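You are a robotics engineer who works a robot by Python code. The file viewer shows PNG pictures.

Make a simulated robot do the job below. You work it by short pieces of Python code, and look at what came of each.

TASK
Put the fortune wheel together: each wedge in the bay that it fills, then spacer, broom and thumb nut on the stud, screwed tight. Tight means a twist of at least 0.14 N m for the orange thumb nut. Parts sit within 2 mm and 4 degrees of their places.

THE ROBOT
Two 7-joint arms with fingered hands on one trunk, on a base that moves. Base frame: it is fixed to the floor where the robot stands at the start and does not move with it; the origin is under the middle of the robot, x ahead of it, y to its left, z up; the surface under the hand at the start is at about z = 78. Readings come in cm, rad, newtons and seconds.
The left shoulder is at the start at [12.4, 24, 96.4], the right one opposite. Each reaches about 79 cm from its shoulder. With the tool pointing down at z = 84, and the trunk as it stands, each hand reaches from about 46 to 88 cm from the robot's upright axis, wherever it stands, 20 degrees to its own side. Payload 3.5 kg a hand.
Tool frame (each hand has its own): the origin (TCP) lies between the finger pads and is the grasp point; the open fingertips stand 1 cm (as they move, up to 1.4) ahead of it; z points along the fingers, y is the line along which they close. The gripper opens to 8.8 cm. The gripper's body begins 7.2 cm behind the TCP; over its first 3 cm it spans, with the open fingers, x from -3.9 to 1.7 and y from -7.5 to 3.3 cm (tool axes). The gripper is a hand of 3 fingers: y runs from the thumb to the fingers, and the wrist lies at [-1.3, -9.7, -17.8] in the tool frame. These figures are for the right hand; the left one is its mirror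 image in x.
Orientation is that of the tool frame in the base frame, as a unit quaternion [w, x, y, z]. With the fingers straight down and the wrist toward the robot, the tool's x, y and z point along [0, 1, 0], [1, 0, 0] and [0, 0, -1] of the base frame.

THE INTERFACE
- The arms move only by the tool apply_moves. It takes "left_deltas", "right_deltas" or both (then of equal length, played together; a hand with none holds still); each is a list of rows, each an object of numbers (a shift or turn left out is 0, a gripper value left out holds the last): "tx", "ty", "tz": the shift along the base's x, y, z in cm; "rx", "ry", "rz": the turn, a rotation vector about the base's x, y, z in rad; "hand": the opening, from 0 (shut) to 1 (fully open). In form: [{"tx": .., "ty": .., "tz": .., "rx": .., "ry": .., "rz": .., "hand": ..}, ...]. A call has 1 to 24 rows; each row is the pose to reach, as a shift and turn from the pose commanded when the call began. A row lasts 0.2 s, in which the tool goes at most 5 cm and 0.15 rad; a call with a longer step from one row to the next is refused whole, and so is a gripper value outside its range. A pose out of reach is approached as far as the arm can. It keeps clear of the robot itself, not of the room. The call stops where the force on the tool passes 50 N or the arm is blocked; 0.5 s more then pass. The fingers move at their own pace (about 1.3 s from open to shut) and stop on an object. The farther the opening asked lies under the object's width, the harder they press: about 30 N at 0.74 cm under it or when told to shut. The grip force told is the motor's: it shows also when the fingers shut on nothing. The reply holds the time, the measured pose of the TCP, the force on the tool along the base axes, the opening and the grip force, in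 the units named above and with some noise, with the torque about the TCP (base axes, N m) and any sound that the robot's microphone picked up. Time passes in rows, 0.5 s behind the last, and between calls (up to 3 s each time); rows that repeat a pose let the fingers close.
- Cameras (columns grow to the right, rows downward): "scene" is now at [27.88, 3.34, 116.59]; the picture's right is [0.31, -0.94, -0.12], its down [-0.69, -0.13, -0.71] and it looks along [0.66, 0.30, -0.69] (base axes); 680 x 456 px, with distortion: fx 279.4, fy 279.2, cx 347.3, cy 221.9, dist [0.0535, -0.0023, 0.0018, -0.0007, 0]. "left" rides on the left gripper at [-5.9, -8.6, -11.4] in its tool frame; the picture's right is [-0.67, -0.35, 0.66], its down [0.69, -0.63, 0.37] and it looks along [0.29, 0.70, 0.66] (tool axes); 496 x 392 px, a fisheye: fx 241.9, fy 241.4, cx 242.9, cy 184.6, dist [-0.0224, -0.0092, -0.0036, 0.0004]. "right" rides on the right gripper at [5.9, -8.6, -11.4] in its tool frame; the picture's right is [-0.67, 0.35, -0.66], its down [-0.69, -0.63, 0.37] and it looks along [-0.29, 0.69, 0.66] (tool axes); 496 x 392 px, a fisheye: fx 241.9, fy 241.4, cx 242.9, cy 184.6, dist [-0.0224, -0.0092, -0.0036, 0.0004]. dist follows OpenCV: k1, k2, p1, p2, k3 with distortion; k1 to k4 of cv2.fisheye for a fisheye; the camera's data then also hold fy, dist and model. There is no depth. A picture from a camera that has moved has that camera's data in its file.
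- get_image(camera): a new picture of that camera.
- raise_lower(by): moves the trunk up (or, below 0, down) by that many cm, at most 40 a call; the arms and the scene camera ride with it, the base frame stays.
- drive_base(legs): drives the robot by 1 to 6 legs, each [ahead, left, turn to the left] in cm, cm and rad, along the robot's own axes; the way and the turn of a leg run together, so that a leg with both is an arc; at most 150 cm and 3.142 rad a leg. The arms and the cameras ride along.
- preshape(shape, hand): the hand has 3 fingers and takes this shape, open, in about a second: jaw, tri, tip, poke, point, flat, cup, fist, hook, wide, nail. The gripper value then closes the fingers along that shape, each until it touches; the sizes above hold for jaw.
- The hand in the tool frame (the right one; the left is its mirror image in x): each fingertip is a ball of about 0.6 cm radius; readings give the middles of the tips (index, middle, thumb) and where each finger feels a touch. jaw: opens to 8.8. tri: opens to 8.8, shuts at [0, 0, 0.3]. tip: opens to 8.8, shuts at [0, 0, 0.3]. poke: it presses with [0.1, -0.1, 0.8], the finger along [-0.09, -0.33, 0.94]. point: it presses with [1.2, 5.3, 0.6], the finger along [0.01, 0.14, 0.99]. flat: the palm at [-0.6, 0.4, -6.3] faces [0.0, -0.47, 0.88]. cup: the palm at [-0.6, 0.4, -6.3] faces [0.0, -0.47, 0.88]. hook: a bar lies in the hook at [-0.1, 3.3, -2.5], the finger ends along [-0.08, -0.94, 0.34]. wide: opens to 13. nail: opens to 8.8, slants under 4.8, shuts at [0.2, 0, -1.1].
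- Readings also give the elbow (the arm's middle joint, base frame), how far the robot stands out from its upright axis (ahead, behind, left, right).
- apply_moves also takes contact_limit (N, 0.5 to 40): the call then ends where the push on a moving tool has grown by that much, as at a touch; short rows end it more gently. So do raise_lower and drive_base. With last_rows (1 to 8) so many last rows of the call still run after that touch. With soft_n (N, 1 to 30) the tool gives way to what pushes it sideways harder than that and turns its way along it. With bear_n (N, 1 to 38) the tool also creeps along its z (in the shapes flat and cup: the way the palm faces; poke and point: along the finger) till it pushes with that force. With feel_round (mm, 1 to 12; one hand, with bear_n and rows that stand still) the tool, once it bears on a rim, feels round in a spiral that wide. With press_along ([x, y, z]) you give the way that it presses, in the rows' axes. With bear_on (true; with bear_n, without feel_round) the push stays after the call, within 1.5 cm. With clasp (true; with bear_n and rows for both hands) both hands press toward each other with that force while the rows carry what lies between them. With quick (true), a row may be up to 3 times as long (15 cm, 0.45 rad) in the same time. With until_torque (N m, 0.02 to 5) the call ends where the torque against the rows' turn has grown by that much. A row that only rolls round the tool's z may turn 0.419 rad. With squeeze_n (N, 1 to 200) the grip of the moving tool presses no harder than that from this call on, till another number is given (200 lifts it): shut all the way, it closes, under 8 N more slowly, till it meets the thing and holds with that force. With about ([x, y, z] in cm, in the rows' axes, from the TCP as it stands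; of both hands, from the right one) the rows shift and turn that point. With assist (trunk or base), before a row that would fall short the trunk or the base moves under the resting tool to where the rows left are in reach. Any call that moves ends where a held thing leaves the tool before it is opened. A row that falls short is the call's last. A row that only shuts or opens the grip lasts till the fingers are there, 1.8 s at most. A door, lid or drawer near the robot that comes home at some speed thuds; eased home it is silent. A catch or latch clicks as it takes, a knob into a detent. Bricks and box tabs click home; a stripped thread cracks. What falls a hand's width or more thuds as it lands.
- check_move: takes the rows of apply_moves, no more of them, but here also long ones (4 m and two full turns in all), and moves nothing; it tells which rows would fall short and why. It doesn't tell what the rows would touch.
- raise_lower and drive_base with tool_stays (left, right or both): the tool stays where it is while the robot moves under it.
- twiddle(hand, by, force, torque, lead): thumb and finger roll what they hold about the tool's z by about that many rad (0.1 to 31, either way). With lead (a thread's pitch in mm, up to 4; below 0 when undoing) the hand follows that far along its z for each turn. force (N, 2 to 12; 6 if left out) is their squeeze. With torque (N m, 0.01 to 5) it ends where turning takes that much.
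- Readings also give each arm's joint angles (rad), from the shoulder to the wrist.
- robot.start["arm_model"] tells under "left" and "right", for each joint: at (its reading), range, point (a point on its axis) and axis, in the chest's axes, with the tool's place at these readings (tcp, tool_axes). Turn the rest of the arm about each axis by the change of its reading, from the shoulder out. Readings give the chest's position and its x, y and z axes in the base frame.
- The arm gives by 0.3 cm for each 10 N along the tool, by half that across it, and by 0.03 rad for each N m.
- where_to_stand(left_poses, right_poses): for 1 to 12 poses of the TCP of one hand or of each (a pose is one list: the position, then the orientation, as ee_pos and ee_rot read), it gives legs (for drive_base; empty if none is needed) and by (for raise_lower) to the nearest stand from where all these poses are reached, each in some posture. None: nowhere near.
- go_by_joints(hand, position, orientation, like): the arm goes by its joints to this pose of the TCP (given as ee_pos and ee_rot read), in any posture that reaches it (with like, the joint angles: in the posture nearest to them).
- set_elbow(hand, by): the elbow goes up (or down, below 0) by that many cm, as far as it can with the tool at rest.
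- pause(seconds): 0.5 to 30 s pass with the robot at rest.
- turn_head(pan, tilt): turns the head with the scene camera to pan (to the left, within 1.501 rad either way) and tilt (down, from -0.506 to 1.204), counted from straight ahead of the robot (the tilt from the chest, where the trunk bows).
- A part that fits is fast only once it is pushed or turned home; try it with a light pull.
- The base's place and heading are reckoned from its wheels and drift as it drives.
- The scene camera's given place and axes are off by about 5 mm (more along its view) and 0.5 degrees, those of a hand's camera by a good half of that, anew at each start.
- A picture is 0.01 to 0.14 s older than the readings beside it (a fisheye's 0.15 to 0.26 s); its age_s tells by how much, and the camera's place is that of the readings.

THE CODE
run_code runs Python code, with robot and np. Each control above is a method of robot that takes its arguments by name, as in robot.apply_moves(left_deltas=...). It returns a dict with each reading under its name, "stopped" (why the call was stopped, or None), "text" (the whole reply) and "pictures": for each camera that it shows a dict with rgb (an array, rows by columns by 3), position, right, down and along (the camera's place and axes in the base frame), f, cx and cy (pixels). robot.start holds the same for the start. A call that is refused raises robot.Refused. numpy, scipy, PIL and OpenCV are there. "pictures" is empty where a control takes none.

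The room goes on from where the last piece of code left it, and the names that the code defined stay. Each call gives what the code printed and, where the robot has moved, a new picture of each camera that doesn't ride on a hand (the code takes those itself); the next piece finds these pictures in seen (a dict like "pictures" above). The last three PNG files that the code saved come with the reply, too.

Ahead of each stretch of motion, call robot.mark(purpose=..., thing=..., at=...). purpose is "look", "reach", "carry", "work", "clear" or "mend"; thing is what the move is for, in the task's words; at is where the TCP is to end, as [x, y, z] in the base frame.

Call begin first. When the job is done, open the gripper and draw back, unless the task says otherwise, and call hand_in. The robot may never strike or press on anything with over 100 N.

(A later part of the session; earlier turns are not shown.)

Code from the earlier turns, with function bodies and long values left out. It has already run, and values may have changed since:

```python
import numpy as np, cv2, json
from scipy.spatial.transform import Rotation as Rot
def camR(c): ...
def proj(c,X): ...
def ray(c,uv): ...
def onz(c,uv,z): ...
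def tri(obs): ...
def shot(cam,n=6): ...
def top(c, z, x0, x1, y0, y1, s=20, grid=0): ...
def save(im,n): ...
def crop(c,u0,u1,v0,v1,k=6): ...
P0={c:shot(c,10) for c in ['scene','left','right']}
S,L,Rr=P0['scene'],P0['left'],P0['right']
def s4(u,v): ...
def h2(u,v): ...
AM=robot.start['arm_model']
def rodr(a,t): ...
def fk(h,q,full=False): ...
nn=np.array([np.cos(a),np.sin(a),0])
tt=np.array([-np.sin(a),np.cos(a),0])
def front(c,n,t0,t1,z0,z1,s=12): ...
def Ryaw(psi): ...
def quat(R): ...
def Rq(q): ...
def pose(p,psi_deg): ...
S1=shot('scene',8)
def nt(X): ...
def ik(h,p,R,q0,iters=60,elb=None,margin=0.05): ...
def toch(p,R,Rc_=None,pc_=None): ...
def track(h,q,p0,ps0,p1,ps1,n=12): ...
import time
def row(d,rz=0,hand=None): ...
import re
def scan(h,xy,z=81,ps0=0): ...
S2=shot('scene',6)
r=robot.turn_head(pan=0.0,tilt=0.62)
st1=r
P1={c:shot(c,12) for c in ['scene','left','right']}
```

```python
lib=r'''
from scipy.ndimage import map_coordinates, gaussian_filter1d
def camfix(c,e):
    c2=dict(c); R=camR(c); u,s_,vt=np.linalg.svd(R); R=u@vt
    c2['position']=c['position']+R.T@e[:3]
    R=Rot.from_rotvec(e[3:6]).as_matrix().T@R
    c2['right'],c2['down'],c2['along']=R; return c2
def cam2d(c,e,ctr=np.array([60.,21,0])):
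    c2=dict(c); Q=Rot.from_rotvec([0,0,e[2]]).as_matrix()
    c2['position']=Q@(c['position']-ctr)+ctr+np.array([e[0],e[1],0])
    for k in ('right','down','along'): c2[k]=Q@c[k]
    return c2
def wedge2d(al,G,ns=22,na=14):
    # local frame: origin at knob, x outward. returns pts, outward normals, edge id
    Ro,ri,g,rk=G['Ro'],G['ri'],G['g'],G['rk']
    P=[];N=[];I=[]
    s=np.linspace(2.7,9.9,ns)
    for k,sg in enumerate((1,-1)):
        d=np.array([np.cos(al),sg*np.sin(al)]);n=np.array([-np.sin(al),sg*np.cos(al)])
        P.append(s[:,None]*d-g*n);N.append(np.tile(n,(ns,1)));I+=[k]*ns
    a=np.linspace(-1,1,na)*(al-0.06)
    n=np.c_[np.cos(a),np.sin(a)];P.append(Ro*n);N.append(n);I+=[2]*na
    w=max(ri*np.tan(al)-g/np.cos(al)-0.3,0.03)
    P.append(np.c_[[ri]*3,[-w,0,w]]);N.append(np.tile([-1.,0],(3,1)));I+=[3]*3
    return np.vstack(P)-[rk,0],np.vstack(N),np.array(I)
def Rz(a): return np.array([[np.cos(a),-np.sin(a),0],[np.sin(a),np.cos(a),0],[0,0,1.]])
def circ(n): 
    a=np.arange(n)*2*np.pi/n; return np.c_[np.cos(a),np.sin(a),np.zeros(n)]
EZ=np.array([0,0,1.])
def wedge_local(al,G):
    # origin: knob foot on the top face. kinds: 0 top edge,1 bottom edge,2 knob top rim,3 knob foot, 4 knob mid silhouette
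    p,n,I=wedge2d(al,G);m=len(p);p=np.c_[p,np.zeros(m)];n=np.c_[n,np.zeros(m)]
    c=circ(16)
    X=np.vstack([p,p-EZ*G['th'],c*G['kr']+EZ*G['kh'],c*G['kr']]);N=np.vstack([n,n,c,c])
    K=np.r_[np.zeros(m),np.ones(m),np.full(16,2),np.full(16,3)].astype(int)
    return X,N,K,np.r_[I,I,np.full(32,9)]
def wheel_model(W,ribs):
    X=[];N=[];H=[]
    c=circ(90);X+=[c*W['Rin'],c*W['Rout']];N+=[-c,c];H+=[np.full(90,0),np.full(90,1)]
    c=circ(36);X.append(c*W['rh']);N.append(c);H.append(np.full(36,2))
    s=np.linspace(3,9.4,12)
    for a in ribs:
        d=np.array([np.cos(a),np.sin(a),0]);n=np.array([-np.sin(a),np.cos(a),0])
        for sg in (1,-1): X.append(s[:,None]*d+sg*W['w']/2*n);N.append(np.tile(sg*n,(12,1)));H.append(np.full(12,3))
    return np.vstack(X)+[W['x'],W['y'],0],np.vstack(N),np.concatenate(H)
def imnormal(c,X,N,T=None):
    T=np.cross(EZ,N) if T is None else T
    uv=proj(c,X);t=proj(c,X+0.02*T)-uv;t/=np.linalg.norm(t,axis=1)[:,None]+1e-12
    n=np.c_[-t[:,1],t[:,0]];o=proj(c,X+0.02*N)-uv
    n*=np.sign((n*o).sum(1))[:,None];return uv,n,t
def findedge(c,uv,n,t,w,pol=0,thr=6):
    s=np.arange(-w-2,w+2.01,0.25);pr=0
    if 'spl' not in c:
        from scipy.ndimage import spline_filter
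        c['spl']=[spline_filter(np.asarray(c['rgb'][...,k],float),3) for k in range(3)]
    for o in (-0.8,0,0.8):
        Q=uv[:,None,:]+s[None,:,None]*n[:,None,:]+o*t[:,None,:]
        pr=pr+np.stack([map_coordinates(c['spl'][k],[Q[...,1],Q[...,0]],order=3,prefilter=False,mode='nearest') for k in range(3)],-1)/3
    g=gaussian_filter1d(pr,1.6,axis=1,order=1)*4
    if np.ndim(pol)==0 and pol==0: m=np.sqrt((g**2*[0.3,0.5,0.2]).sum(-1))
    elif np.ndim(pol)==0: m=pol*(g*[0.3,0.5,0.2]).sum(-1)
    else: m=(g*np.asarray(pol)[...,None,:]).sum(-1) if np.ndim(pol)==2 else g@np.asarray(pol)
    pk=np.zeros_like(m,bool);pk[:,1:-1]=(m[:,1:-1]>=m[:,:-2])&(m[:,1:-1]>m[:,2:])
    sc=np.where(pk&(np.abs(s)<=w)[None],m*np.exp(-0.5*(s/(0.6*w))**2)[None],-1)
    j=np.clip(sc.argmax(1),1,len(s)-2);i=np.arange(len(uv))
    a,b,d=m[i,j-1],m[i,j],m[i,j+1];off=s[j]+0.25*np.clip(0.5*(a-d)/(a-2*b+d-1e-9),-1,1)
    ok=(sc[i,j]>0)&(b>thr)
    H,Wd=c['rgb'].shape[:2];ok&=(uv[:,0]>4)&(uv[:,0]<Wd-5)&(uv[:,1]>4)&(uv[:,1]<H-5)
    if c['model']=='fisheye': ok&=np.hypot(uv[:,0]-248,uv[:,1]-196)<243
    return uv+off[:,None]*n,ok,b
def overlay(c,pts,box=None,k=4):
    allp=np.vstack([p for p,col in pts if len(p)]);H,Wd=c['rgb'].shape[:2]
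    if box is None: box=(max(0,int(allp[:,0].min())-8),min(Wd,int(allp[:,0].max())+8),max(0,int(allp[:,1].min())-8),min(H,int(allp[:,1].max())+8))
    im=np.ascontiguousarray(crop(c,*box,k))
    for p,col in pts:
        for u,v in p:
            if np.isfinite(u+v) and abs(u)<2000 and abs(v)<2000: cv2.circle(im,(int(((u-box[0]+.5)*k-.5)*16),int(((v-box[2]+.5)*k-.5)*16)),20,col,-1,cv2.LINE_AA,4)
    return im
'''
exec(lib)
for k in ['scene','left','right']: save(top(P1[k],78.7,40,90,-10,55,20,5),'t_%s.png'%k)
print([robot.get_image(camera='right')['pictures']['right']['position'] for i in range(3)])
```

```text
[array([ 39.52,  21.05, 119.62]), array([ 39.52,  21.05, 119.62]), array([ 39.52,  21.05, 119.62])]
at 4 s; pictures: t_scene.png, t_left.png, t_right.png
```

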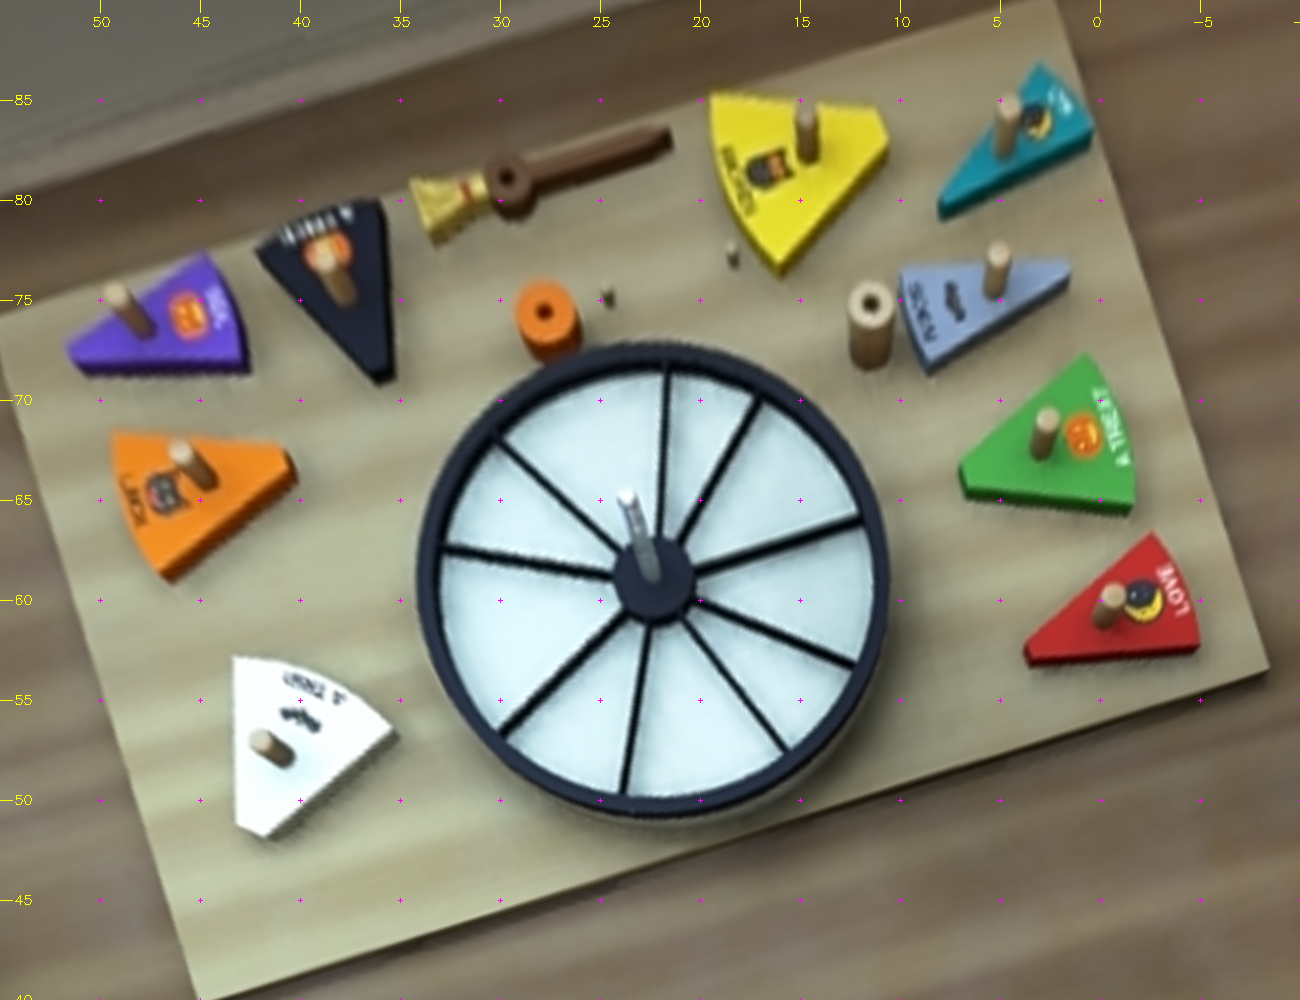

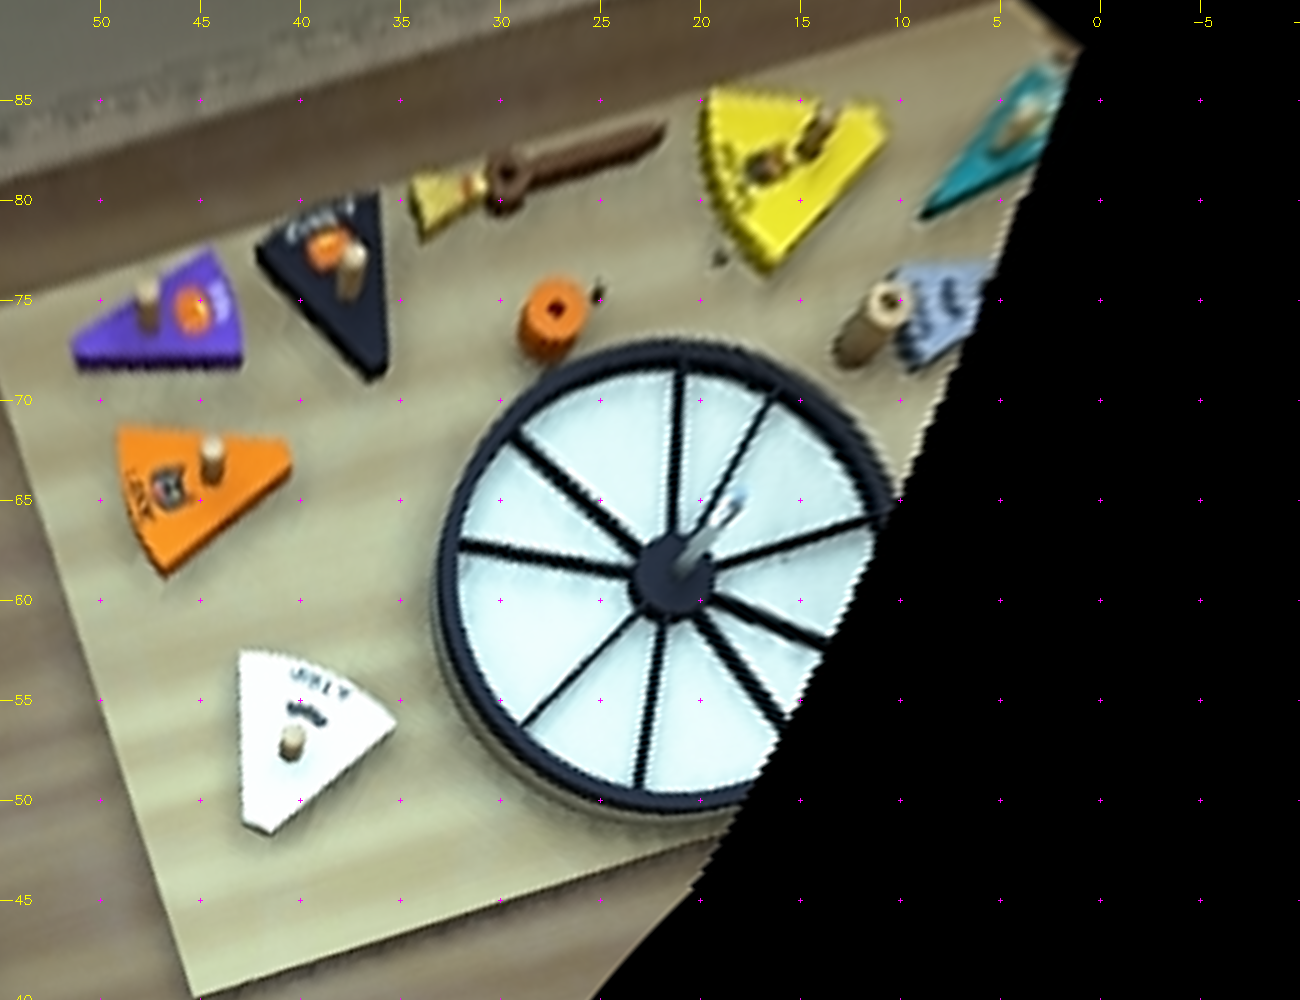

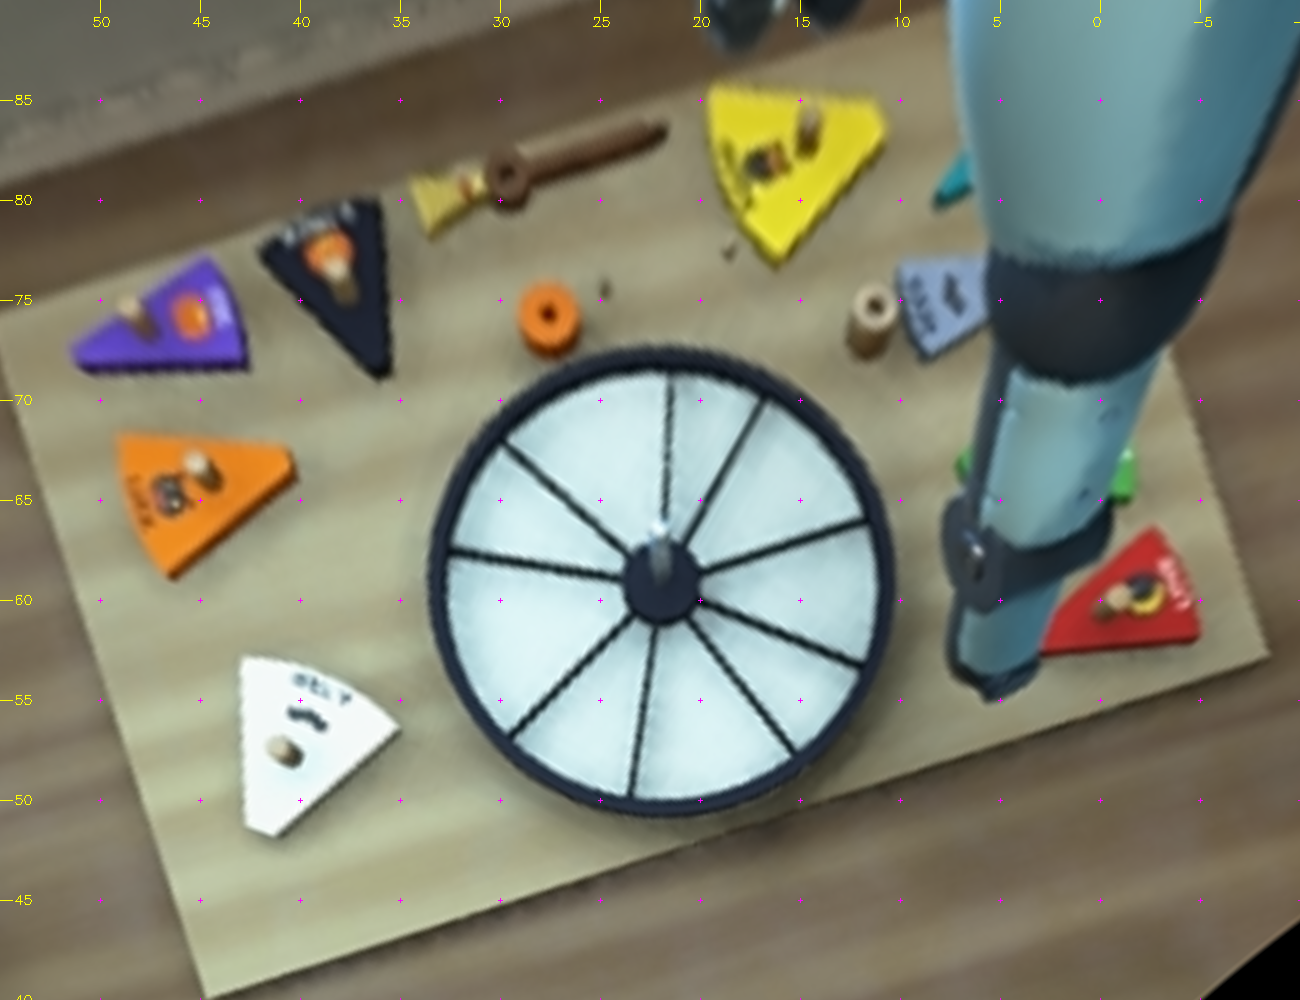

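```python
lib2=r'''
WN=['white','orange','purple','black','yellow','teal','lblue','green','red']
def getG(T): return {k:T[k] for k in ('Ro','ri','g','rk','th','kr','kh')}
def getW(T): return {k:T['w_'+k] for k in ('x','y','Rin','Rout','rh','w')}
def ribsof(T): return [T['rib%d'%i] for i in range(9)]
def vcam(v,T):
    c=camfix(v['c'],np.array([T[v['m']+str(i)] for i in range(6)]))
    if 'v%s_0'%v['id'] in T: c=camfix(c,np.array([T['v%s_%d'%(v['id'],i)] for i in range(6)]))
    if v.get('stand')==0: c=cam2d(c,[T['s0x'],T['s0y'],T['s0a']])
    return c
def objpts(o,T):
    # returns X (top level for wheel), N, kind, extra
    if o=='wheel':
        X,N,H=wheel_model(getW(T),ribsof(T))
        zt=T['zf']+np.array([T['hrim'],T['hrim'],T['hhub'],T['hrib']])[H]
        zb=T['zf']+np.array([0,-T['hlow'],0,0])[H]
        return np.vstack([X+zt[:,None]*EZ,X+zb[:,None]*EZ]),np.vstack([N,N]),np.r_[np.zeros(len(X)),np.ones(len(X))].astype(int),np.r_[H,H]
    if o=='board':
        s=np.linspace(-.95,.95,30);X=[];N=[]
        for n in ([1,0],[-1,0],[0,1],[0,-1]):
            n=np.array(n+[0.]);t=np.cross(EZ,n);X.append((n+s[:,None]*t)*[T['b_a'],T['b_b'],0]);N.append(np.tile(n,(30,1)))
        Q=Rz(T['b_r']);X=np.vstack(X)@Q.T+[T['b_x'],T['b_y'],T['zb']];N=np.vstack(N)@Q.T
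        return X,N,np.zeros(len(X),int),np.zeros(len(X),int)
    if o in WN:
        X,N,K,I=wedge_local(T[o+'_al'],getG(T));Q=Rz(T[o+'_t'])
        return X@Q.T+[T[o+'_x'],T[o+'_y'],T['zb']+T['th']],N@Q.T,K,I
    if o in ('nut','spacer'):
        c=circ(24);r=T[o+'_r'];h=T[o+'_h']
        X=np.vstack([c*r+EZ*h,c*r,c*T[o+'_rh']+EZ*h])+[T[o+'_x'],T[o+'_y'],T['zb']]
        return X,np.vstack([c,c,-c]),np.repeat([0,1,0],24),np.repeat([0,0,1],24)
def segdist(p,a,b):
    d=b-a;t=np.clip((p-a)@d/(d@d+1e-9),0,1);return np.linalg.norm(p-a-t[:,None]*d,axis=1)
def handmask(v,uv):
    m=v.get('mask')
    if m is None: return np.ones(len(uv),bool)
    return m[np.clip(np.round(uv[:,1]).astype(int),0,m.shape[0]-1),np.clip(np.round(uv[:,0]).astype(int),0,m.shape[1]-1)]==0
def match_wedge(v,c,X,N,K,I,G,w,up=EZ):
    uv,n,t=imnormal(c,X,N,np.cross(up,N));V=c['position']-X;V/=np.linalg.norm(V,axis=1)[:,None]
    face=(V*N).sum(1)
    sep=np.abs(((proj(c,X-up*G['th'])-uv)*n).sum(1))
    foot=X[K==3].mean(0);a,b=proj(c,np.array([foot,foot+up*G['kh']]));pr=c['f']*G['kr']/np.linalg.norm(foot-c['position'])
    free=segdist(uv,a,b)>pr+2.5
    use=((K==0)&((face<0)|(sep>1.8))&free)|((K==1)&(face>0)&(sep>2.2)&free)|((K==2)&(face<-0.05))|((K==2)&(face>0.2))|((K==3)&(face>0.05))
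    use&=handmask(v,uv)
    pol=np.zeros(len(uv))
    q,ok,b_=findedge(v['c'],uv,n,t,w)
    # visible side: top edge falls to dark, lower edge rises
    q1,ok1,b1=findedge(v['c'],uv,n,t,w,-1,4);q2,ok2,b2=findedge(v['c'],uv,n,t,w,1,4)
    m=((K==0)|(K==2))&(face>0);q[m]=q1[m];ok[m]=ok1[m]
    m=(K==1);q[m]=q2[m];ok[m]=ok2[m]
    wt=np.where(K>=2,0.5,1.0)*np.where((K<2)&(face>0)&(sep<3),0.5,1)
    i=np.where(use&ok)[0];return i,q[i],n[i],wt[i]
def match(v,o,T,w):
    c=vcam(v,T);X,N,K,I=objpts(o,T)
    if o in WN:
        i,q,n,wt=match_wedge(v,c,X,N,K,I,getG(T),w)
        if o=='black':
            V=c['position']-X[i];k=~((K[i]==0)&((V*N[i]).sum(1)>0));i,q,n,wt=i[k],q[k],n[k],wt[k]
        return i,q,n,wt
    uv,n,t=imnormal(c,X,N);V=c['position']-X;V/=np.linalg.norm(V,axis=1)[:,None];face=(V*N).sum(1)
    if o=='wheel':
        use=((K==0)&(face<=0))|((K==1)&(face>0))
        ctr=np.array([T['w_x'],T['w_y'],T['zf']]);a,b=proj(c,np.array([ctr,ctr+EZ*5.2]))
        use&=segdist(uv,a,b)>c['f']*0.5/np.linalg.norm(ctr-c['position'])+2.5
        ang=np.arctan2(X[:,1]-ctr[1],X[:,0]-ctr[0]);rr=np.hypot(X[:,1]-ctr[1],X[:,0]-ctr[0])
        dr=np.abs((ang[:,None]-np.array(ribsof(T))[None]+np.pi)%(2*np.pi)-np.pi).min(1)*rr
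        use&=~(((I==0)&(dr<0.8))|((I==2)&(dr<0.5)))
        if 'wheelok' in v: use&=v['wheelok'](X,I,ang,rr,uv)
        q,ok,b_=findedge(v['c'],uv,n,t,w,1,8);wt=np.where((I==1)&(K==1),0.3,1.)
    elif o=='board':
        use=face<0.02;q,ok,b_=findedge(v['c'],uv,n,t,w,-1,5);wt=np.full(len(X),0.7)
        q2,ok2,b2=findedge(v['c'],uv,n,t,w,-1,5);use=np.ones(len(X),bool);wt[face>0]=0.3
    else:
        use=(K==0)|(face>0.05);q,ok,b_=findedge(v['c'],uv,n,t,w);wt=np.where(I==1,0.4,0.7)
    use&=handmask(v,uv)
    i=np.where(use&ok)[0];return i,q[i],n[i],wt[i]
def deps(v,o,T):
    d=[v['m']+str(i) for i in range(6)]+['v%s_%d'%(v['id'],i) for i in range(6)]
    if v.get('stand')==0: d+=['s0x','s0y','s0a']
    if o=='wheel': d+=['w_'+k for k in ('x','y','Rin','Rout','rh','w')]+['zf','hrim','hhub','hrib','hlow']+['rib%d'%i for i in range(9)]
    elif o=='board': d+=['b_a','b_b','b_r','b_x','b_y','zb']
    elif o in WN: d+=[o+'_'+k for k in ('x','y','t','al')]+['Ro','ri','g','rk','th','kr','kh','zb']
    else: d+=[o+'_'+k for k in ('x','y','r','h','rh')]+['zb']
    return [k for k in d if k in T]
def solve(views,T,prior,free,ws,verbose=True,sig=0.35):
    T=dict(T);free=[k for k in free if k in T];ix={k:i for i,k in enumerate(free)}
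    for w in ws:
        Hs=np.zeros((len(free),)*2);gs=np.zeros(len(free));rs=[]
        objs={o for v in views for o in v['objs']}
        OB={o:objpts(o,T)[0] for o in objs};dOB={}
        for v in views:
            c=vcam(v,T);dC={};v['res']={}
            for o in v['objs']:
                i,q,n,wt=match(v,o,T,w)
                if len(i)<4: continue
                r=((proj(c,OB[o][i])-q)*n).sum(1);v['res'][o]=(i,q,r)
                ks=[k for k in deps(v,o,T) if k in ix];J=np.zeros((len(i),len(ks)))
                for j,k in enumerate(ks):
                    T2=dict(T);T2[k]+=1e-4
                    if re.match(r'(scene|left|right)\d|v.*_\d$|s0[xya]',k):
                        if k not in dC: dC[k]=vcam(v,T2)
                        p=proj(dC[k],OB[o][i])
                    else:
                        if (o,k) not in dOB: dOB[o,k]=objpts(o,T2)[0]
                        p=proj(c,dOB[o,k][i])
                    J[:,j]=(((p-q)*n).sum(1)-r)/1e-4
                sc=max(sig,w*0.3);Wt=wt**2/(1+(r/sc)**2)/0.8**2
                jj=[ix[k] for k in ks];Hs[np.ix_(jj,jj)]+=J.T@(J*Wt[:,None]);gs[jj]+=J.T@(Wt*r);rs.append(r)
        for k in free:
            mu,s=prior.get(k,(T[k],3.));Hs[ix[k],ix[k]]+=1/s**2;gs[ix[k]]+=(T[k]-mu)/s**2
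        d=-np.linalg.solve(Hs,gs)
        for k in free: T[k]+=d[ix[k]]
        rs=np.concatenate(rs)
        if verbose: print(w,len(rs),'med|r| %.3f'%np.median(np.abs(rs)))
    C=np.linalg.inv(Hs);return T,{k:np.sqrt(C[ix[k],ix[k]]) for k in free}
def showfit(v,T,k=4,box=None):
    c=vcam(v,T);pts=[]
    for o,(i,q,r) in v['res'].items():
        p=proj(c,objpts(o,T)[0][i]);pts+=[(p[np.abs(r)<0.6],(0,255,0)),(p[np.abs(r)>=0.6],(255,0,0))]
    return overlay(v['c'],pts,box,k)
'''
exec(lib2)
T=dict(Ro=10.4,ri=2.2,g=0.2,rk=5.9,th=0.6,kr=0.6,kh=1.5,zb=78.15,w_x=60.65,w_y=21.85,w_Rin=10.5,w_Rout=11.3,w_rh=1.9,w_w=0.2,zf=79.6,hrim=0.5,hhub=0.5,hrib=0.4,hlow=0.3,s0x=0,s0y=0,s0a=0,
 b_x=66.6,b_y=23.5,b_r=np.radians(17.3),b_a=17.9,b_b=28,nut_x=73.2,nut_y=27.3,nut_r=1.5,nut_h=1.3,nut_rh=0.35,spacer_x=72.6,spacer_y=11.5,spacer_r=1.1,spacer_h=2.0,spacer_rh=0.4)
for i,a_ in enumerate([-3.3,47.7,81.5,135.7,172,-142,-113,-74,-29.7]): T['rib%d'%i]=np.radians(a_)
ini={'white':((234,657),(393,730),(252,828),(281,757)),'orange':((113,433),(164,573),(288,460),(206,478)),'purple':((205,253),(243,362),(73,353),(143,326)),'black':((257,248),(378,200),(383,368),(345,297)),'yellow':((711,94),(780,262),(882,124),(808,155)),'teal':((1041,62),(1094,135),(940,200),(1005,148)),'lblue':((899,270),(929,362),(1070,266),(994,288)),'green':((1085,353),(1135,502),(962,478),(1042,451)),'red':((1153,533),(1200,643),(1027,648),(1104,619))}
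for o,pp in ini.items():
    a_,b_,tp,kn=[np.array([90-v/20,55-u/20]) for u,v in pp]
    d=(a_+b_)/2-tp;al=np.arcsin((np.linalg.norm(a_-b_)/2+0.2)/10.4)
    T.update({o+'_x':kn[0],o+'_y':kn[1],o+'_t':np.arctan2(d[1],d[0]),o+'_al':al})
    print(o,np.round(kn,1),round(np.degrees(T[o+'_t']),1),round(np.degrees(2*al),1),round(np.linalg.norm(kn-tp),2),round(np.linalg.norm(d)+10.4*(1-np.cos(al)),2))
prior={}
for m in ['scene','left','right']:
    for i in range(6):
        T[m+str(i)]=0.; prior[m+str(i)]=(0,([.4,.4,.6,.007,.007,.007][i])*(1 if m=='scene' else .6))
prior.update(s0x=(0,.4),s0y=(0,.4),s0a=(0,.01))
# hand masks (open hand)
polyR=np.array([(992,310),(930,310),(830,390),(650,265),(480,335),(500,400),(520,440),(470,500),(360,580),(380,630),(480,610),(560,570),(680,500),(750,620),(750,784),(992,784)])/2
polyL=np.array([(0,315),(60,315),(145,380),(330,270),(490,345),(470,400),(450,430),(490,500),(600,580),(580,630),(480,610),(400,560),(290,510),(230,620),(210,784),(0,784)])/2
def pmask(p):
    m=np.zeros((392,496),np.uint8);cv2.fillPoly(m,[p.astype(np.int32)],1);return cv2.dilate(m,np.ones((5,5),np.uint8))
MK={'left':pmask(polyL),'right':pmask(polyR),'scene':None}
ALL=WN+['wheel','board','nut','spacer']
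views=[]
def addview(id_,c,m,objs,stand=1,mask='def'):
    v=dict(id=id_,c=c,m=m,objs=list(objs),stand=stand,mask=MK[m] if isinstance(mask,str) else mask)
    for i in range(6): T['v%s_%d'%(id_,i)]=0.; prior['v%s_%d'%(id_,i)]=(0,.03 if i<3 else .0012)
    views.append(v);return v
for k in P1: addview('1'+k,P1[k],k,ALL)
for k in P0: addview('0'+k,P0[k],k,ALL,0)
addview('S1',S1,'scene',['white','red','wheel','board'],0)
addview('S2',S2,'scene',['white','red','green','wheel','board'],1)
t0=time.time()
camk=[k for k in T if re.match(r'(scene|left|right)\d|v.*_\d$|s0[xya]',k)]
T,sd=solve(views,T,prior,camk+[k for k in T if k.endswith(('_x','_y','_t'))]+['zb','zf','b_a','b_b','b_r'],[4,4,3,3,2.5,2])
T,sd=solve(views,T,prior,list(T),[2,2,1.5,1.5,1.5,1.2,1.2])
print(time.time()-t0)
def rep(T,sd,ks): print('  '.join('%s=%.3f(%.3f)'%(k,T[k],sd.get(k,0)) for k in ks))
rep(T,sd,[k for k in T if not k.startswith('v') and k.split('_')[0] not in WN and not k.startswith('rib')])
for o in WN: print(o,np.round([T[o+'_x'],T[o+'_y'],np.degrees(T[o+'_t']),np.degrees(2*T[o+'_al'])],2))
rb=np.degrees(ribsof(T));print(np.round(rb,2),np.round((np.roll(rb,-1)-rb)%360,2))
save(showfit(views[0],T),'a.png');save(showfit(views[1],T,5),'b.png');save(showfit(views[2],T,5),'c.png')
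```

```text
white [52.2 41. ] -24.6 52.2 3.83 8.45
orange [66.1 44.7] 106.0 44.3 4.2 8.55
purple [73.7 47.8] -73.2 34.5 3.75 8.35
black [75.2 37.8] 24.5 38.8 4.03 8.5
yellow [82.2 14.6] 111.6 54.2 4.01 8.48
teal [82.6  4.8] -51.5 27.3 4.16 8.44
lblue [75.6  5.3] 107.8 29.2 3.96 8.53
green [67.4  2.9] -71.2 46.8 4.22 8.67
red [59.  -0.2] -68.1 35.7 4.11 8.56
4 6871 med|r| 1.113
4 7158 med|r| 0.479
3 7155 med|r| 0.327
3 7177 med|r| 0.291
2.5 7174 med|r| 0.265
2 7156 med|r| 0.246
2 7158 med|r| 0.239
2 7777 med|r| 0.098
1.5 7785 med|r| 0.095
1.5 7777 med|r| 0.095
1.5 7778 med|r| 0.095
1.2 7754 med|r| 0.095
1.2 7756 med|r| 0.095
59.79973602294922
Ro=10.573(0.212)  ri=2.244(0.205)  g=0.254(0.074)  rk=6.190(0.208)  th=0.777(0.013)  kr=0.528(0.013)  kh=1.453(0.024)  zb=78.333(0.332)  w_x=60.185(0.268)  w_y=21.857(0.128)  w_Rin=10.514(0.077)  w_Rout=11.295(0.083)  w_rh=1.932(0.029)  w_w=0.239(0.017)  zf=79.567(0.323)  hrim=0.728(0.030)  hhub=0.861(0.119)  hrib=0.531(0.027)  hlow=-0.054(0.069)  s0x=-0.285(0.055)  s0y=0.388(0.089)  s0a=0.010(0.001)  b_x=65.936(0.311)  b_y=23.646(0.138)  b_r=0.309(0.002)  b_a=18.127(0.137)  b_b=28.190(0.205)  nut_x=73.639(0.370)  nut_y=27.359(0.155)  nut_r=1.433(0.029)  nut_h=1.290(0.071)  nut_rh=0.363(0.048)  spacer_x=73.297(0.364)  spacer_y=11.509(0.146)  spacer_r=1.053(0.027)  spacer_h=1.994(0.066)  spacer_rh=0.380(0.048)  scene0=0.063(0.133)  scene1=-0.011(0.081)  scene2=0.308(0.112)  scene3=0.005(0.001)  scene4=0.002(0.001)  scene5=-0.005(0.002)  left0=-0.014(0.160)  left1=0.082(0.132)  left2=-0.102(0.185)  left3=-0.000(0.002)  left4=0.005(0.002)  left5=-0.006(0.002)  right0=0.089(0.110)  right1=-0.019(0.120)  right2=-0.006(0.141)  right3=-0.002(0.002)  right4=0.001(0.002)  right5=0.002(0.002)
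white [ 52.15  40.27 -23.89  51.04]
orange [ 65.78  44.12 107.45  43.34]
purple [ 73.24  47.26 -72.64  32.89]
black [74.99 37.4  23.49 39.04]
yellow [ 82.18  14.64 111.47  54.29]
teal [ 82.54   4.95 -49.76  26.08]
lblue [ 75.49   5.43 107.65  29.89]
green [ 67.55   3.11 -72.42  46.62]
red [ 5.920e+01 -4.000e-02 -6.686e+01  3.637e+01]
[  -2.83   47.82   80.7   134.69  171.26 -141.85 -112.31  -72.28  -28.87] [50.66 32.88 53.99 36.57 46.9  29.54 40.03 43.41 26.04]
at 4 s; pictures: a.png, b.png, c.png
```

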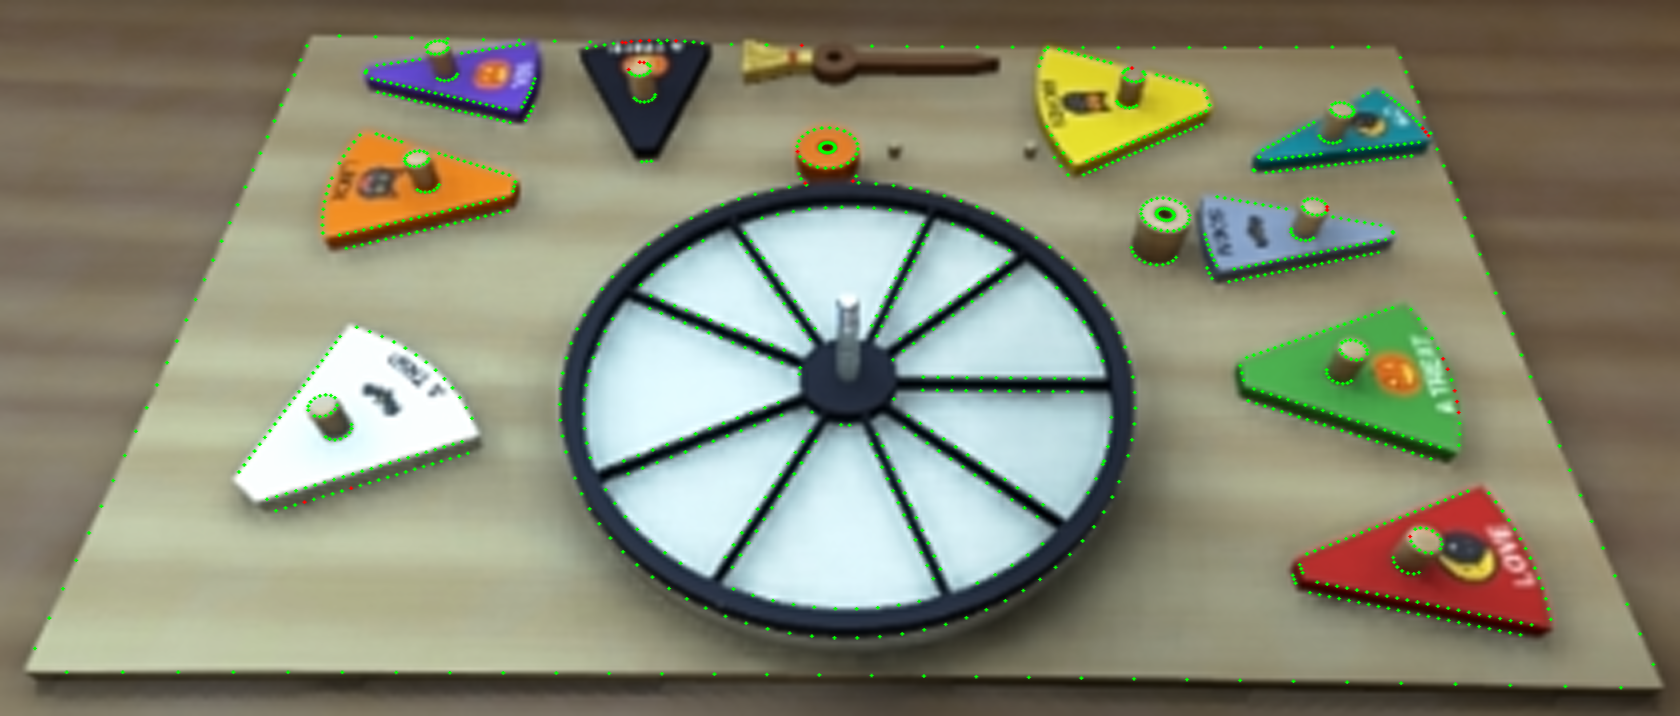

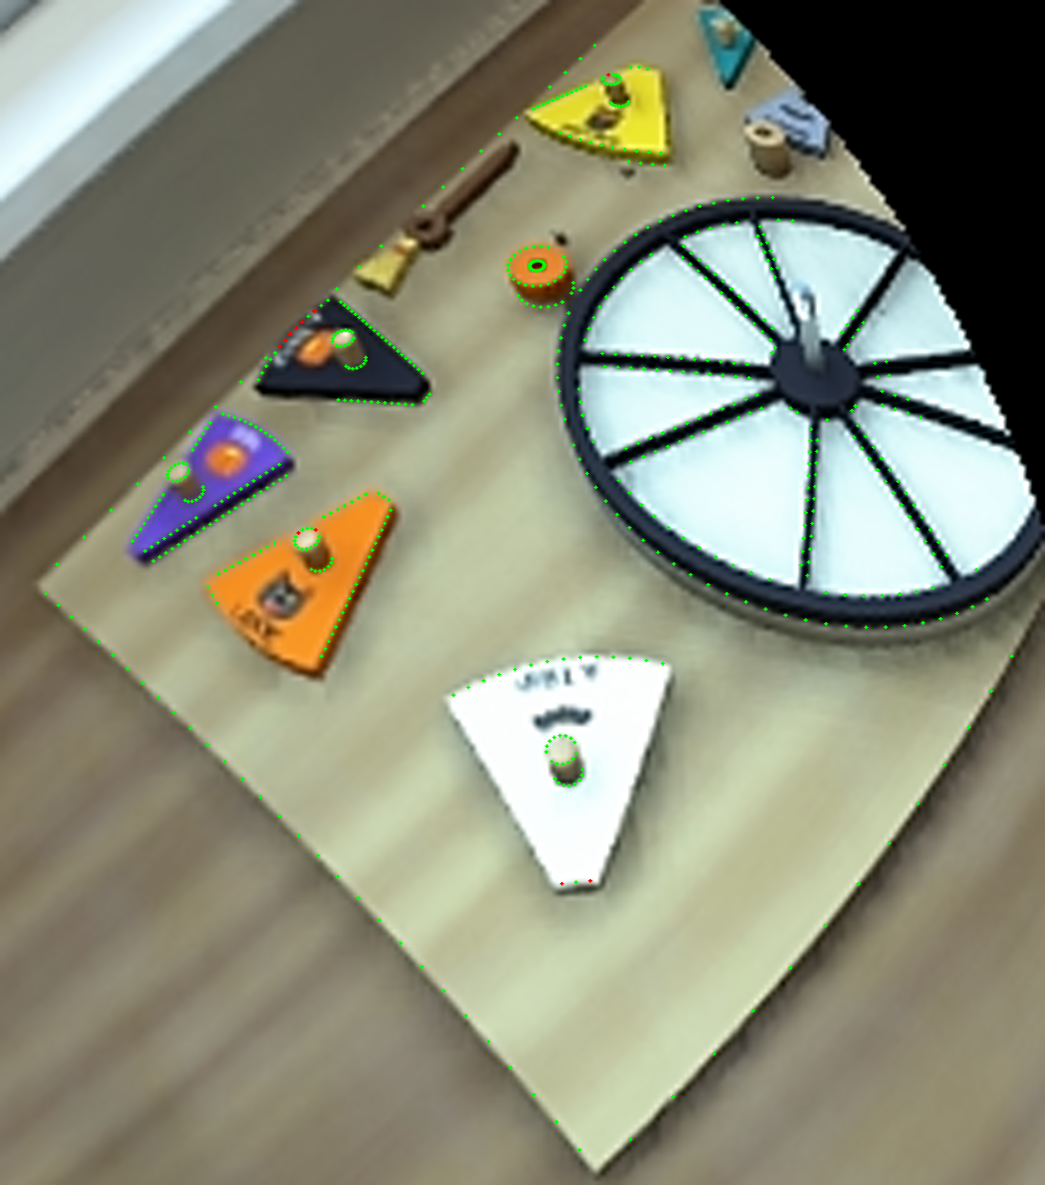

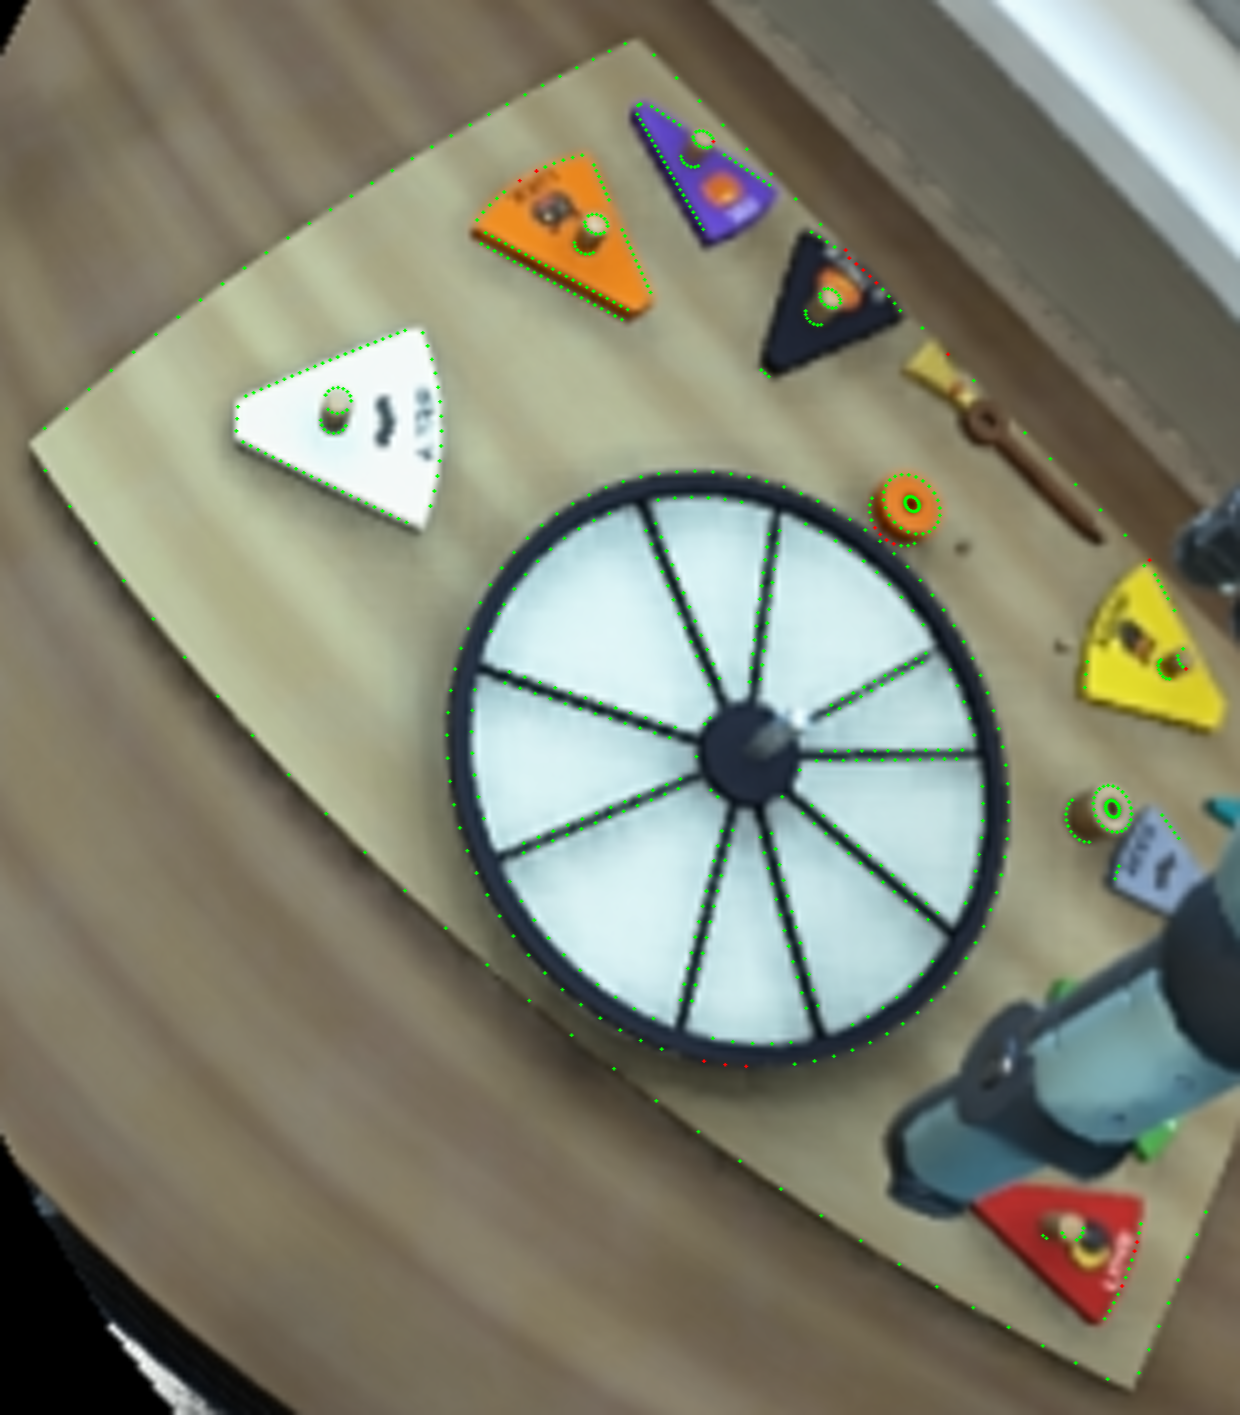

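```python
BAY={'white':(0,1),'purple':(1,2),'yellow':(2,3),'red':(3,4),'green':(4,5),'lblue':(5,6),'black':(6,7),'orange':(7,8),'teal':(8,0)}
NOM={'teal':26,'lblue':29.5,'purple':33,'red':36.5,'black':40,'orange':43.5,'green':47,'white':50.5,'yellow':54}
def wrap(a): return (a+np.pi)%(2*np.pi)-np.pi
def baydir(o,T):
    a,b=T['rib%d'%BAY[o][0]],T['rib%d'%BAY[o][1]];return wrap(a+((b-a)%(2*np.pi))/2)
def bayxy(o,T,rk=6.02):
    a=baydir(o,T);return np.array([T['w_x']+rk*np.cos(a),T['w_y']+rk*np.sin(a)])
Rc=np.array(st1['chest axes']).T; pc=np.array(st1['chest position'])
u_,s_,vt_=np.linalg.svd(Rc);Rc=u_@vt_
HD=np.degrees(0.312)
rng=np.random.default_rng(0)
def sols(h,p,psi,n=60):
    out=[];m=AM[h]
    for i in range(n):
        q0=rng.uniform(m['lim'][:,0],m['lim'][:,1]);q,e=ik(h,*toch(p,Ryaw(np.radians(psi))),q0,40,margin=0.02)
        if e<0.05:
            pt=fk(h,q,True)[3];el=Rc@pt[3]+pc;mg=np.minimum(q-m['lim'][:,0],m['lim'][:,1]-q).min()
            out.append(np.r_[q,el@nn-8,el@tt-2,el[2],mg])
    return np.array(out)
np.set_printoptions(linewidth=200,suppress=True,precision=2)
for psi in (-40,20,90):
    s=sols('right',[60.2,21.9,82],psi+HD,70)
    s=s[np.lexsort((s[:,9],np.sign(s[:,5])))];print(psi);print(s[::2])
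```

```text
-40
[[  1.86   0.47  -1.17   1.64   2.25  -2.84  -2.92  44.63 -22.22  96.72   0.02]
 [  2.22   0.53  -1.63   1.64   2.06  -2.08   2.95  43.35 -21.27 107.11   0.05]
 [  2.44   0.49  -1.9    1.64   2.1   -1.74   2.81  41.08 -18.81 112.33   0.19]
 [  2.48   0.47  -1.95   1.64   2.11  -1.68   2.78  40.52 -18.19 113.21   0.22]
 [  1.86   0.47  -1.17   1.64   2.84   2.83  -2.33  44.63 -22.23  96.78   0.02]
 [  2.15   0.54  -1.54   1.64  -2.62   2.19  -1.68  43.86 -21.76 105.26   0.25]
 [  2.42   0.5   -1.87   1.64  -2.15   1.77  -1.42  41.34 -19.1  111.87   0.55]
 [  2.65   0.37  -2.18   1.63  -1.74   1.4   -1.3   37.46 -14.71 116.65   0.31]]
20
[[  1.15  -0.21  -0.09   1.89   0.92  -2.61   1.13  32.59 -11.41  76.41   0.19]
 [  1.15  -0.23  -0.08   1.89   0.89  -2.6    1.11  32.31 -10.95  76.44   0.17]
 [  1.15  -0.36   0.02   1.89   0.68  -2.52   0.9   30.4   -7.82  76.98   0.04]
 [  1.2    0.04  -0.28   1.89   1.22  -2.61   1.43  36.19 -17.58  77.31   0.25]
 [  1.37   0.43  -0.6    1.9    1.42  -2.29   1.63  40.96 -26.38  83.5    0.58]
 [  1.9    0.83  -1.31   1.93   1.49  -1.54   1.72  43.21 -32.01 100.76   0.59]
 [  2.86   0.43  -2.54   1.9    1.37  -0.3    1.93  33.64 -16.44 121.52   0.03]
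 [  2.86   0.43  -2.55   1.9    1.37  -0.3    1.94  33.53 -16.25 121.56   0.02]
 [  1.15  -0.19  -0.11   1.89   1.94   2.62   2.15  32.9  -11.93  76.4    0.21]
 [  1.25   0.2   -0.39   1.9    2.48   2.52   2.68  38.25 -21.25  79.04   0.32]
 [  1.3    0.3   -0.48   1.9    2.66   2.43   2.87  39.51 -23.6   80.72   0.14]
 [  1.7    0.75  -1.06   1.92  -2.77   1.78  -2.55  43.3  -31.61  94.91   0.09]
 [  1.99   0.84  -1.42   1.93  -2.48   1.45  -2.25  42.98 -31.79 103.08   0.38]
 [  2.85   0.45  -2.52   1.9   -1.92   0.33  -1.39  33.93 -16.96 121.39   0.04]
 [  2.86   0.43  -2.54   1.9   -1.91   0.3   -1.36  33.56 -16.3  121.54   0.02]
 [  2.86   0.43  -2.55   1.9   -1.92   0.3   -1.35  33.53 -16.25 121.56   0.02]
 [  2.86   0.43  -2.55   1.9   -1.92   0.3   -1.35  33.53 -16.25 121.56   0.02]]
90
[[  1.42   0.51  -0.52   1.57   1.99  -1.9    0.13  41.77 -28.44  85.91   0.87]
 [  1.76   0.83  -1.14   1.58   2.19  -1.27  -0.14  42.88 -33.36  97.23   0.67]
 [  2.15   0.88  -1.71   1.59   2.54  -0.88  -0.49  42.08 -32.   106.72   0.33]
 [  2.55   0.68  -2.36   1.57  -2.84  -0.68  -1.24  39.5  -24.79 115.52   0.03]
 [  2.62   0.6   -2.5    1.57  -2.55  -0.72  -1.42  38.65 -22.23 116.88   0.06]
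 [  1.31   0.     0.05   1.56   2.64   2.83   1.12  37.96 -16.25  79.97   0.04]
 [  1.31   0.01   0.05   1.56   2.65   2.82   1.14  37.99 -16.34  79.98   0.05]
 [  1.31   0.06  -0.01   1.56   2.84   2.69   1.29  38.44 -17.72  80.1    0.02]
 [  1.31   0.06  -0.01   1.56   2.84   2.69   1.3   38.45 -17.72  80.12   0.02]
 [  1.36   0.37  -0.34   1.56  -2.66   2.14   1.88  40.87 -25.34  83.16   0.2 ]
 [  1.41   0.5   -0.5    1.57  -2.41   1.93   2.03  41.68 -28.11  85.56   0.45]
 [  1.63   0.76  -0.93   1.58  -1.87   1.46   2.25  42.8  -32.61  93.4    0.75]
 [  2.03   0.89  -1.54   1.59  -1.26   0.98   2.25  42.45 -32.87 104.06   0.75]
 [  2.3    0.84  -1.95   1.58  -0.75   0.76   2.04  41.36 -30.13 110.27   0.61]
 [  2.54   0.7   -2.34   1.58  -0.09   0.68   1.58  39.63 -25.16 115.28   0.22]
 [  2.62   0.6   -2.5    1.57   0.2    0.72   1.36  38.7  -22.38 116.82   0.07]
 [  2.64   0.57  -2.54   1.57   0.28   0.74   1.29  38.39 -21.47 117.2    0.02]]
at 4 s; pictures: none, as the robot has not moved
```

```python
def yawof(q):
    R=Rq(q);return np.degrees(np.arctan2(R[1,1],R[0,1]))
cur={h:(np.array(st1[h+'_ee_pos']),yawof(st1[h+'_ee_rot'])) for h in ('left','right')}
DL={o:np.degrees(wrap(baydir(o,T)-T[o+'_t'])) for o in WN};print(DL)
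def chk(h,way,extra=None):
    p0,y0=cur[h];rows=[row(np.array(p)-p0,np.radians(y-y0)) for p,y in way]
    kw={h+'_deltas':rows}
    if extra is not None: kw[('left' if h=='right' else 'right')+'_deltas']=[extra]*len(rows)
    r=robot.check_move(**kw);return r['text'].split('\n')[0][:170]
def wway(o,ya):
    a=[T[o+'_x'],T[o+'_y']];b=list(bayxy(o,T));ya=ya+HD;yb=ya+DL[o]
    return [(a+[90],ya),(a+[80.3],ya),(a+[86],ya),([(a[0]+b[0])/2,(a[1]+b[1])/2,87],(ya+yb)/2),(b+[85],yb),(b+[81.5],yb)]
for o,ys in [('yellow',[10]),('teal',[-15]),('lblue',[-80,-90,-100]),('green',[20,30]),('red',[20,30,40])]:
    for y in ys: print('right',o,y,chk('right',wway(o,y)))
away=row(-35*tt+5*nn-[0,0,10])
for o,ys in [('white',[-35]),('orange',[50,70]),('black',[30,40]),('purple',[-50,-60,-70]),('red',[0,20])]:
    for y in ys: print('left',o,y,chk('left',wway(o,y),away))
```

```text
{'white': np.float64(46.381922810722656), 'orange': np.float64(-158.0213630200862), 'purple': np.float64(136.8977758076662), 'black': np.float64(-115.78593253435595), 'yellow': np.float64(-3.7799235461663203), 'teal': np.float64(33.90394277115754), 'lblue': np.float64(125.27170208083413), 'green': np.float64(-92.87234118609028), 'red': np.float64(-140.1659167661216)}
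right yellow 10 every row is in reach
right teal -15 every row is in reach
right lblue -80 every row is in reach
right lblue -90 every row is in reach
right lblue -100 every row is in reach
right green 20 every row is in reach
right green 30 every row is in reach
right red 20 every row is in reach
right red 30 every row is in reach
right red 40 right hand would fall short: row 1 (row 1: joint 7 at its end (1 is at the shoulder); short by 0.6 cm and 0.017 rad; another posture of the arm reaches the last pose; wit
left white -35 every row is in reach
left orange 50 every row is in reach
left orange 70 every row is in reach
left black 30 every row is in reach
left black 40 every row is in reach
left purple -50 every row is in reach
left purple -60 left hand would fall short: row 1 (row 1: the arm is stretched; short by 0.5 cm and 0.017 rad; another posture of the arm reaches the last pose; with assist the robot loo
left purple -70 left hand would fall short: row 1, 2, 3 (row 1: the arm is stretched; short by 2.0 cm and 0.07 rad; another posture of the arm reaches the last pose; with assist the robo
left red 0 every row is in reach
left red 20 left hand would fall short: row 1, 2, 3, 4 (row 1: the arm would meet the robot's body; short by 4.8 cm and 0.035 rad; another posture of the arm reaches the last pose; w
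at 4 s; pictures: scene
```

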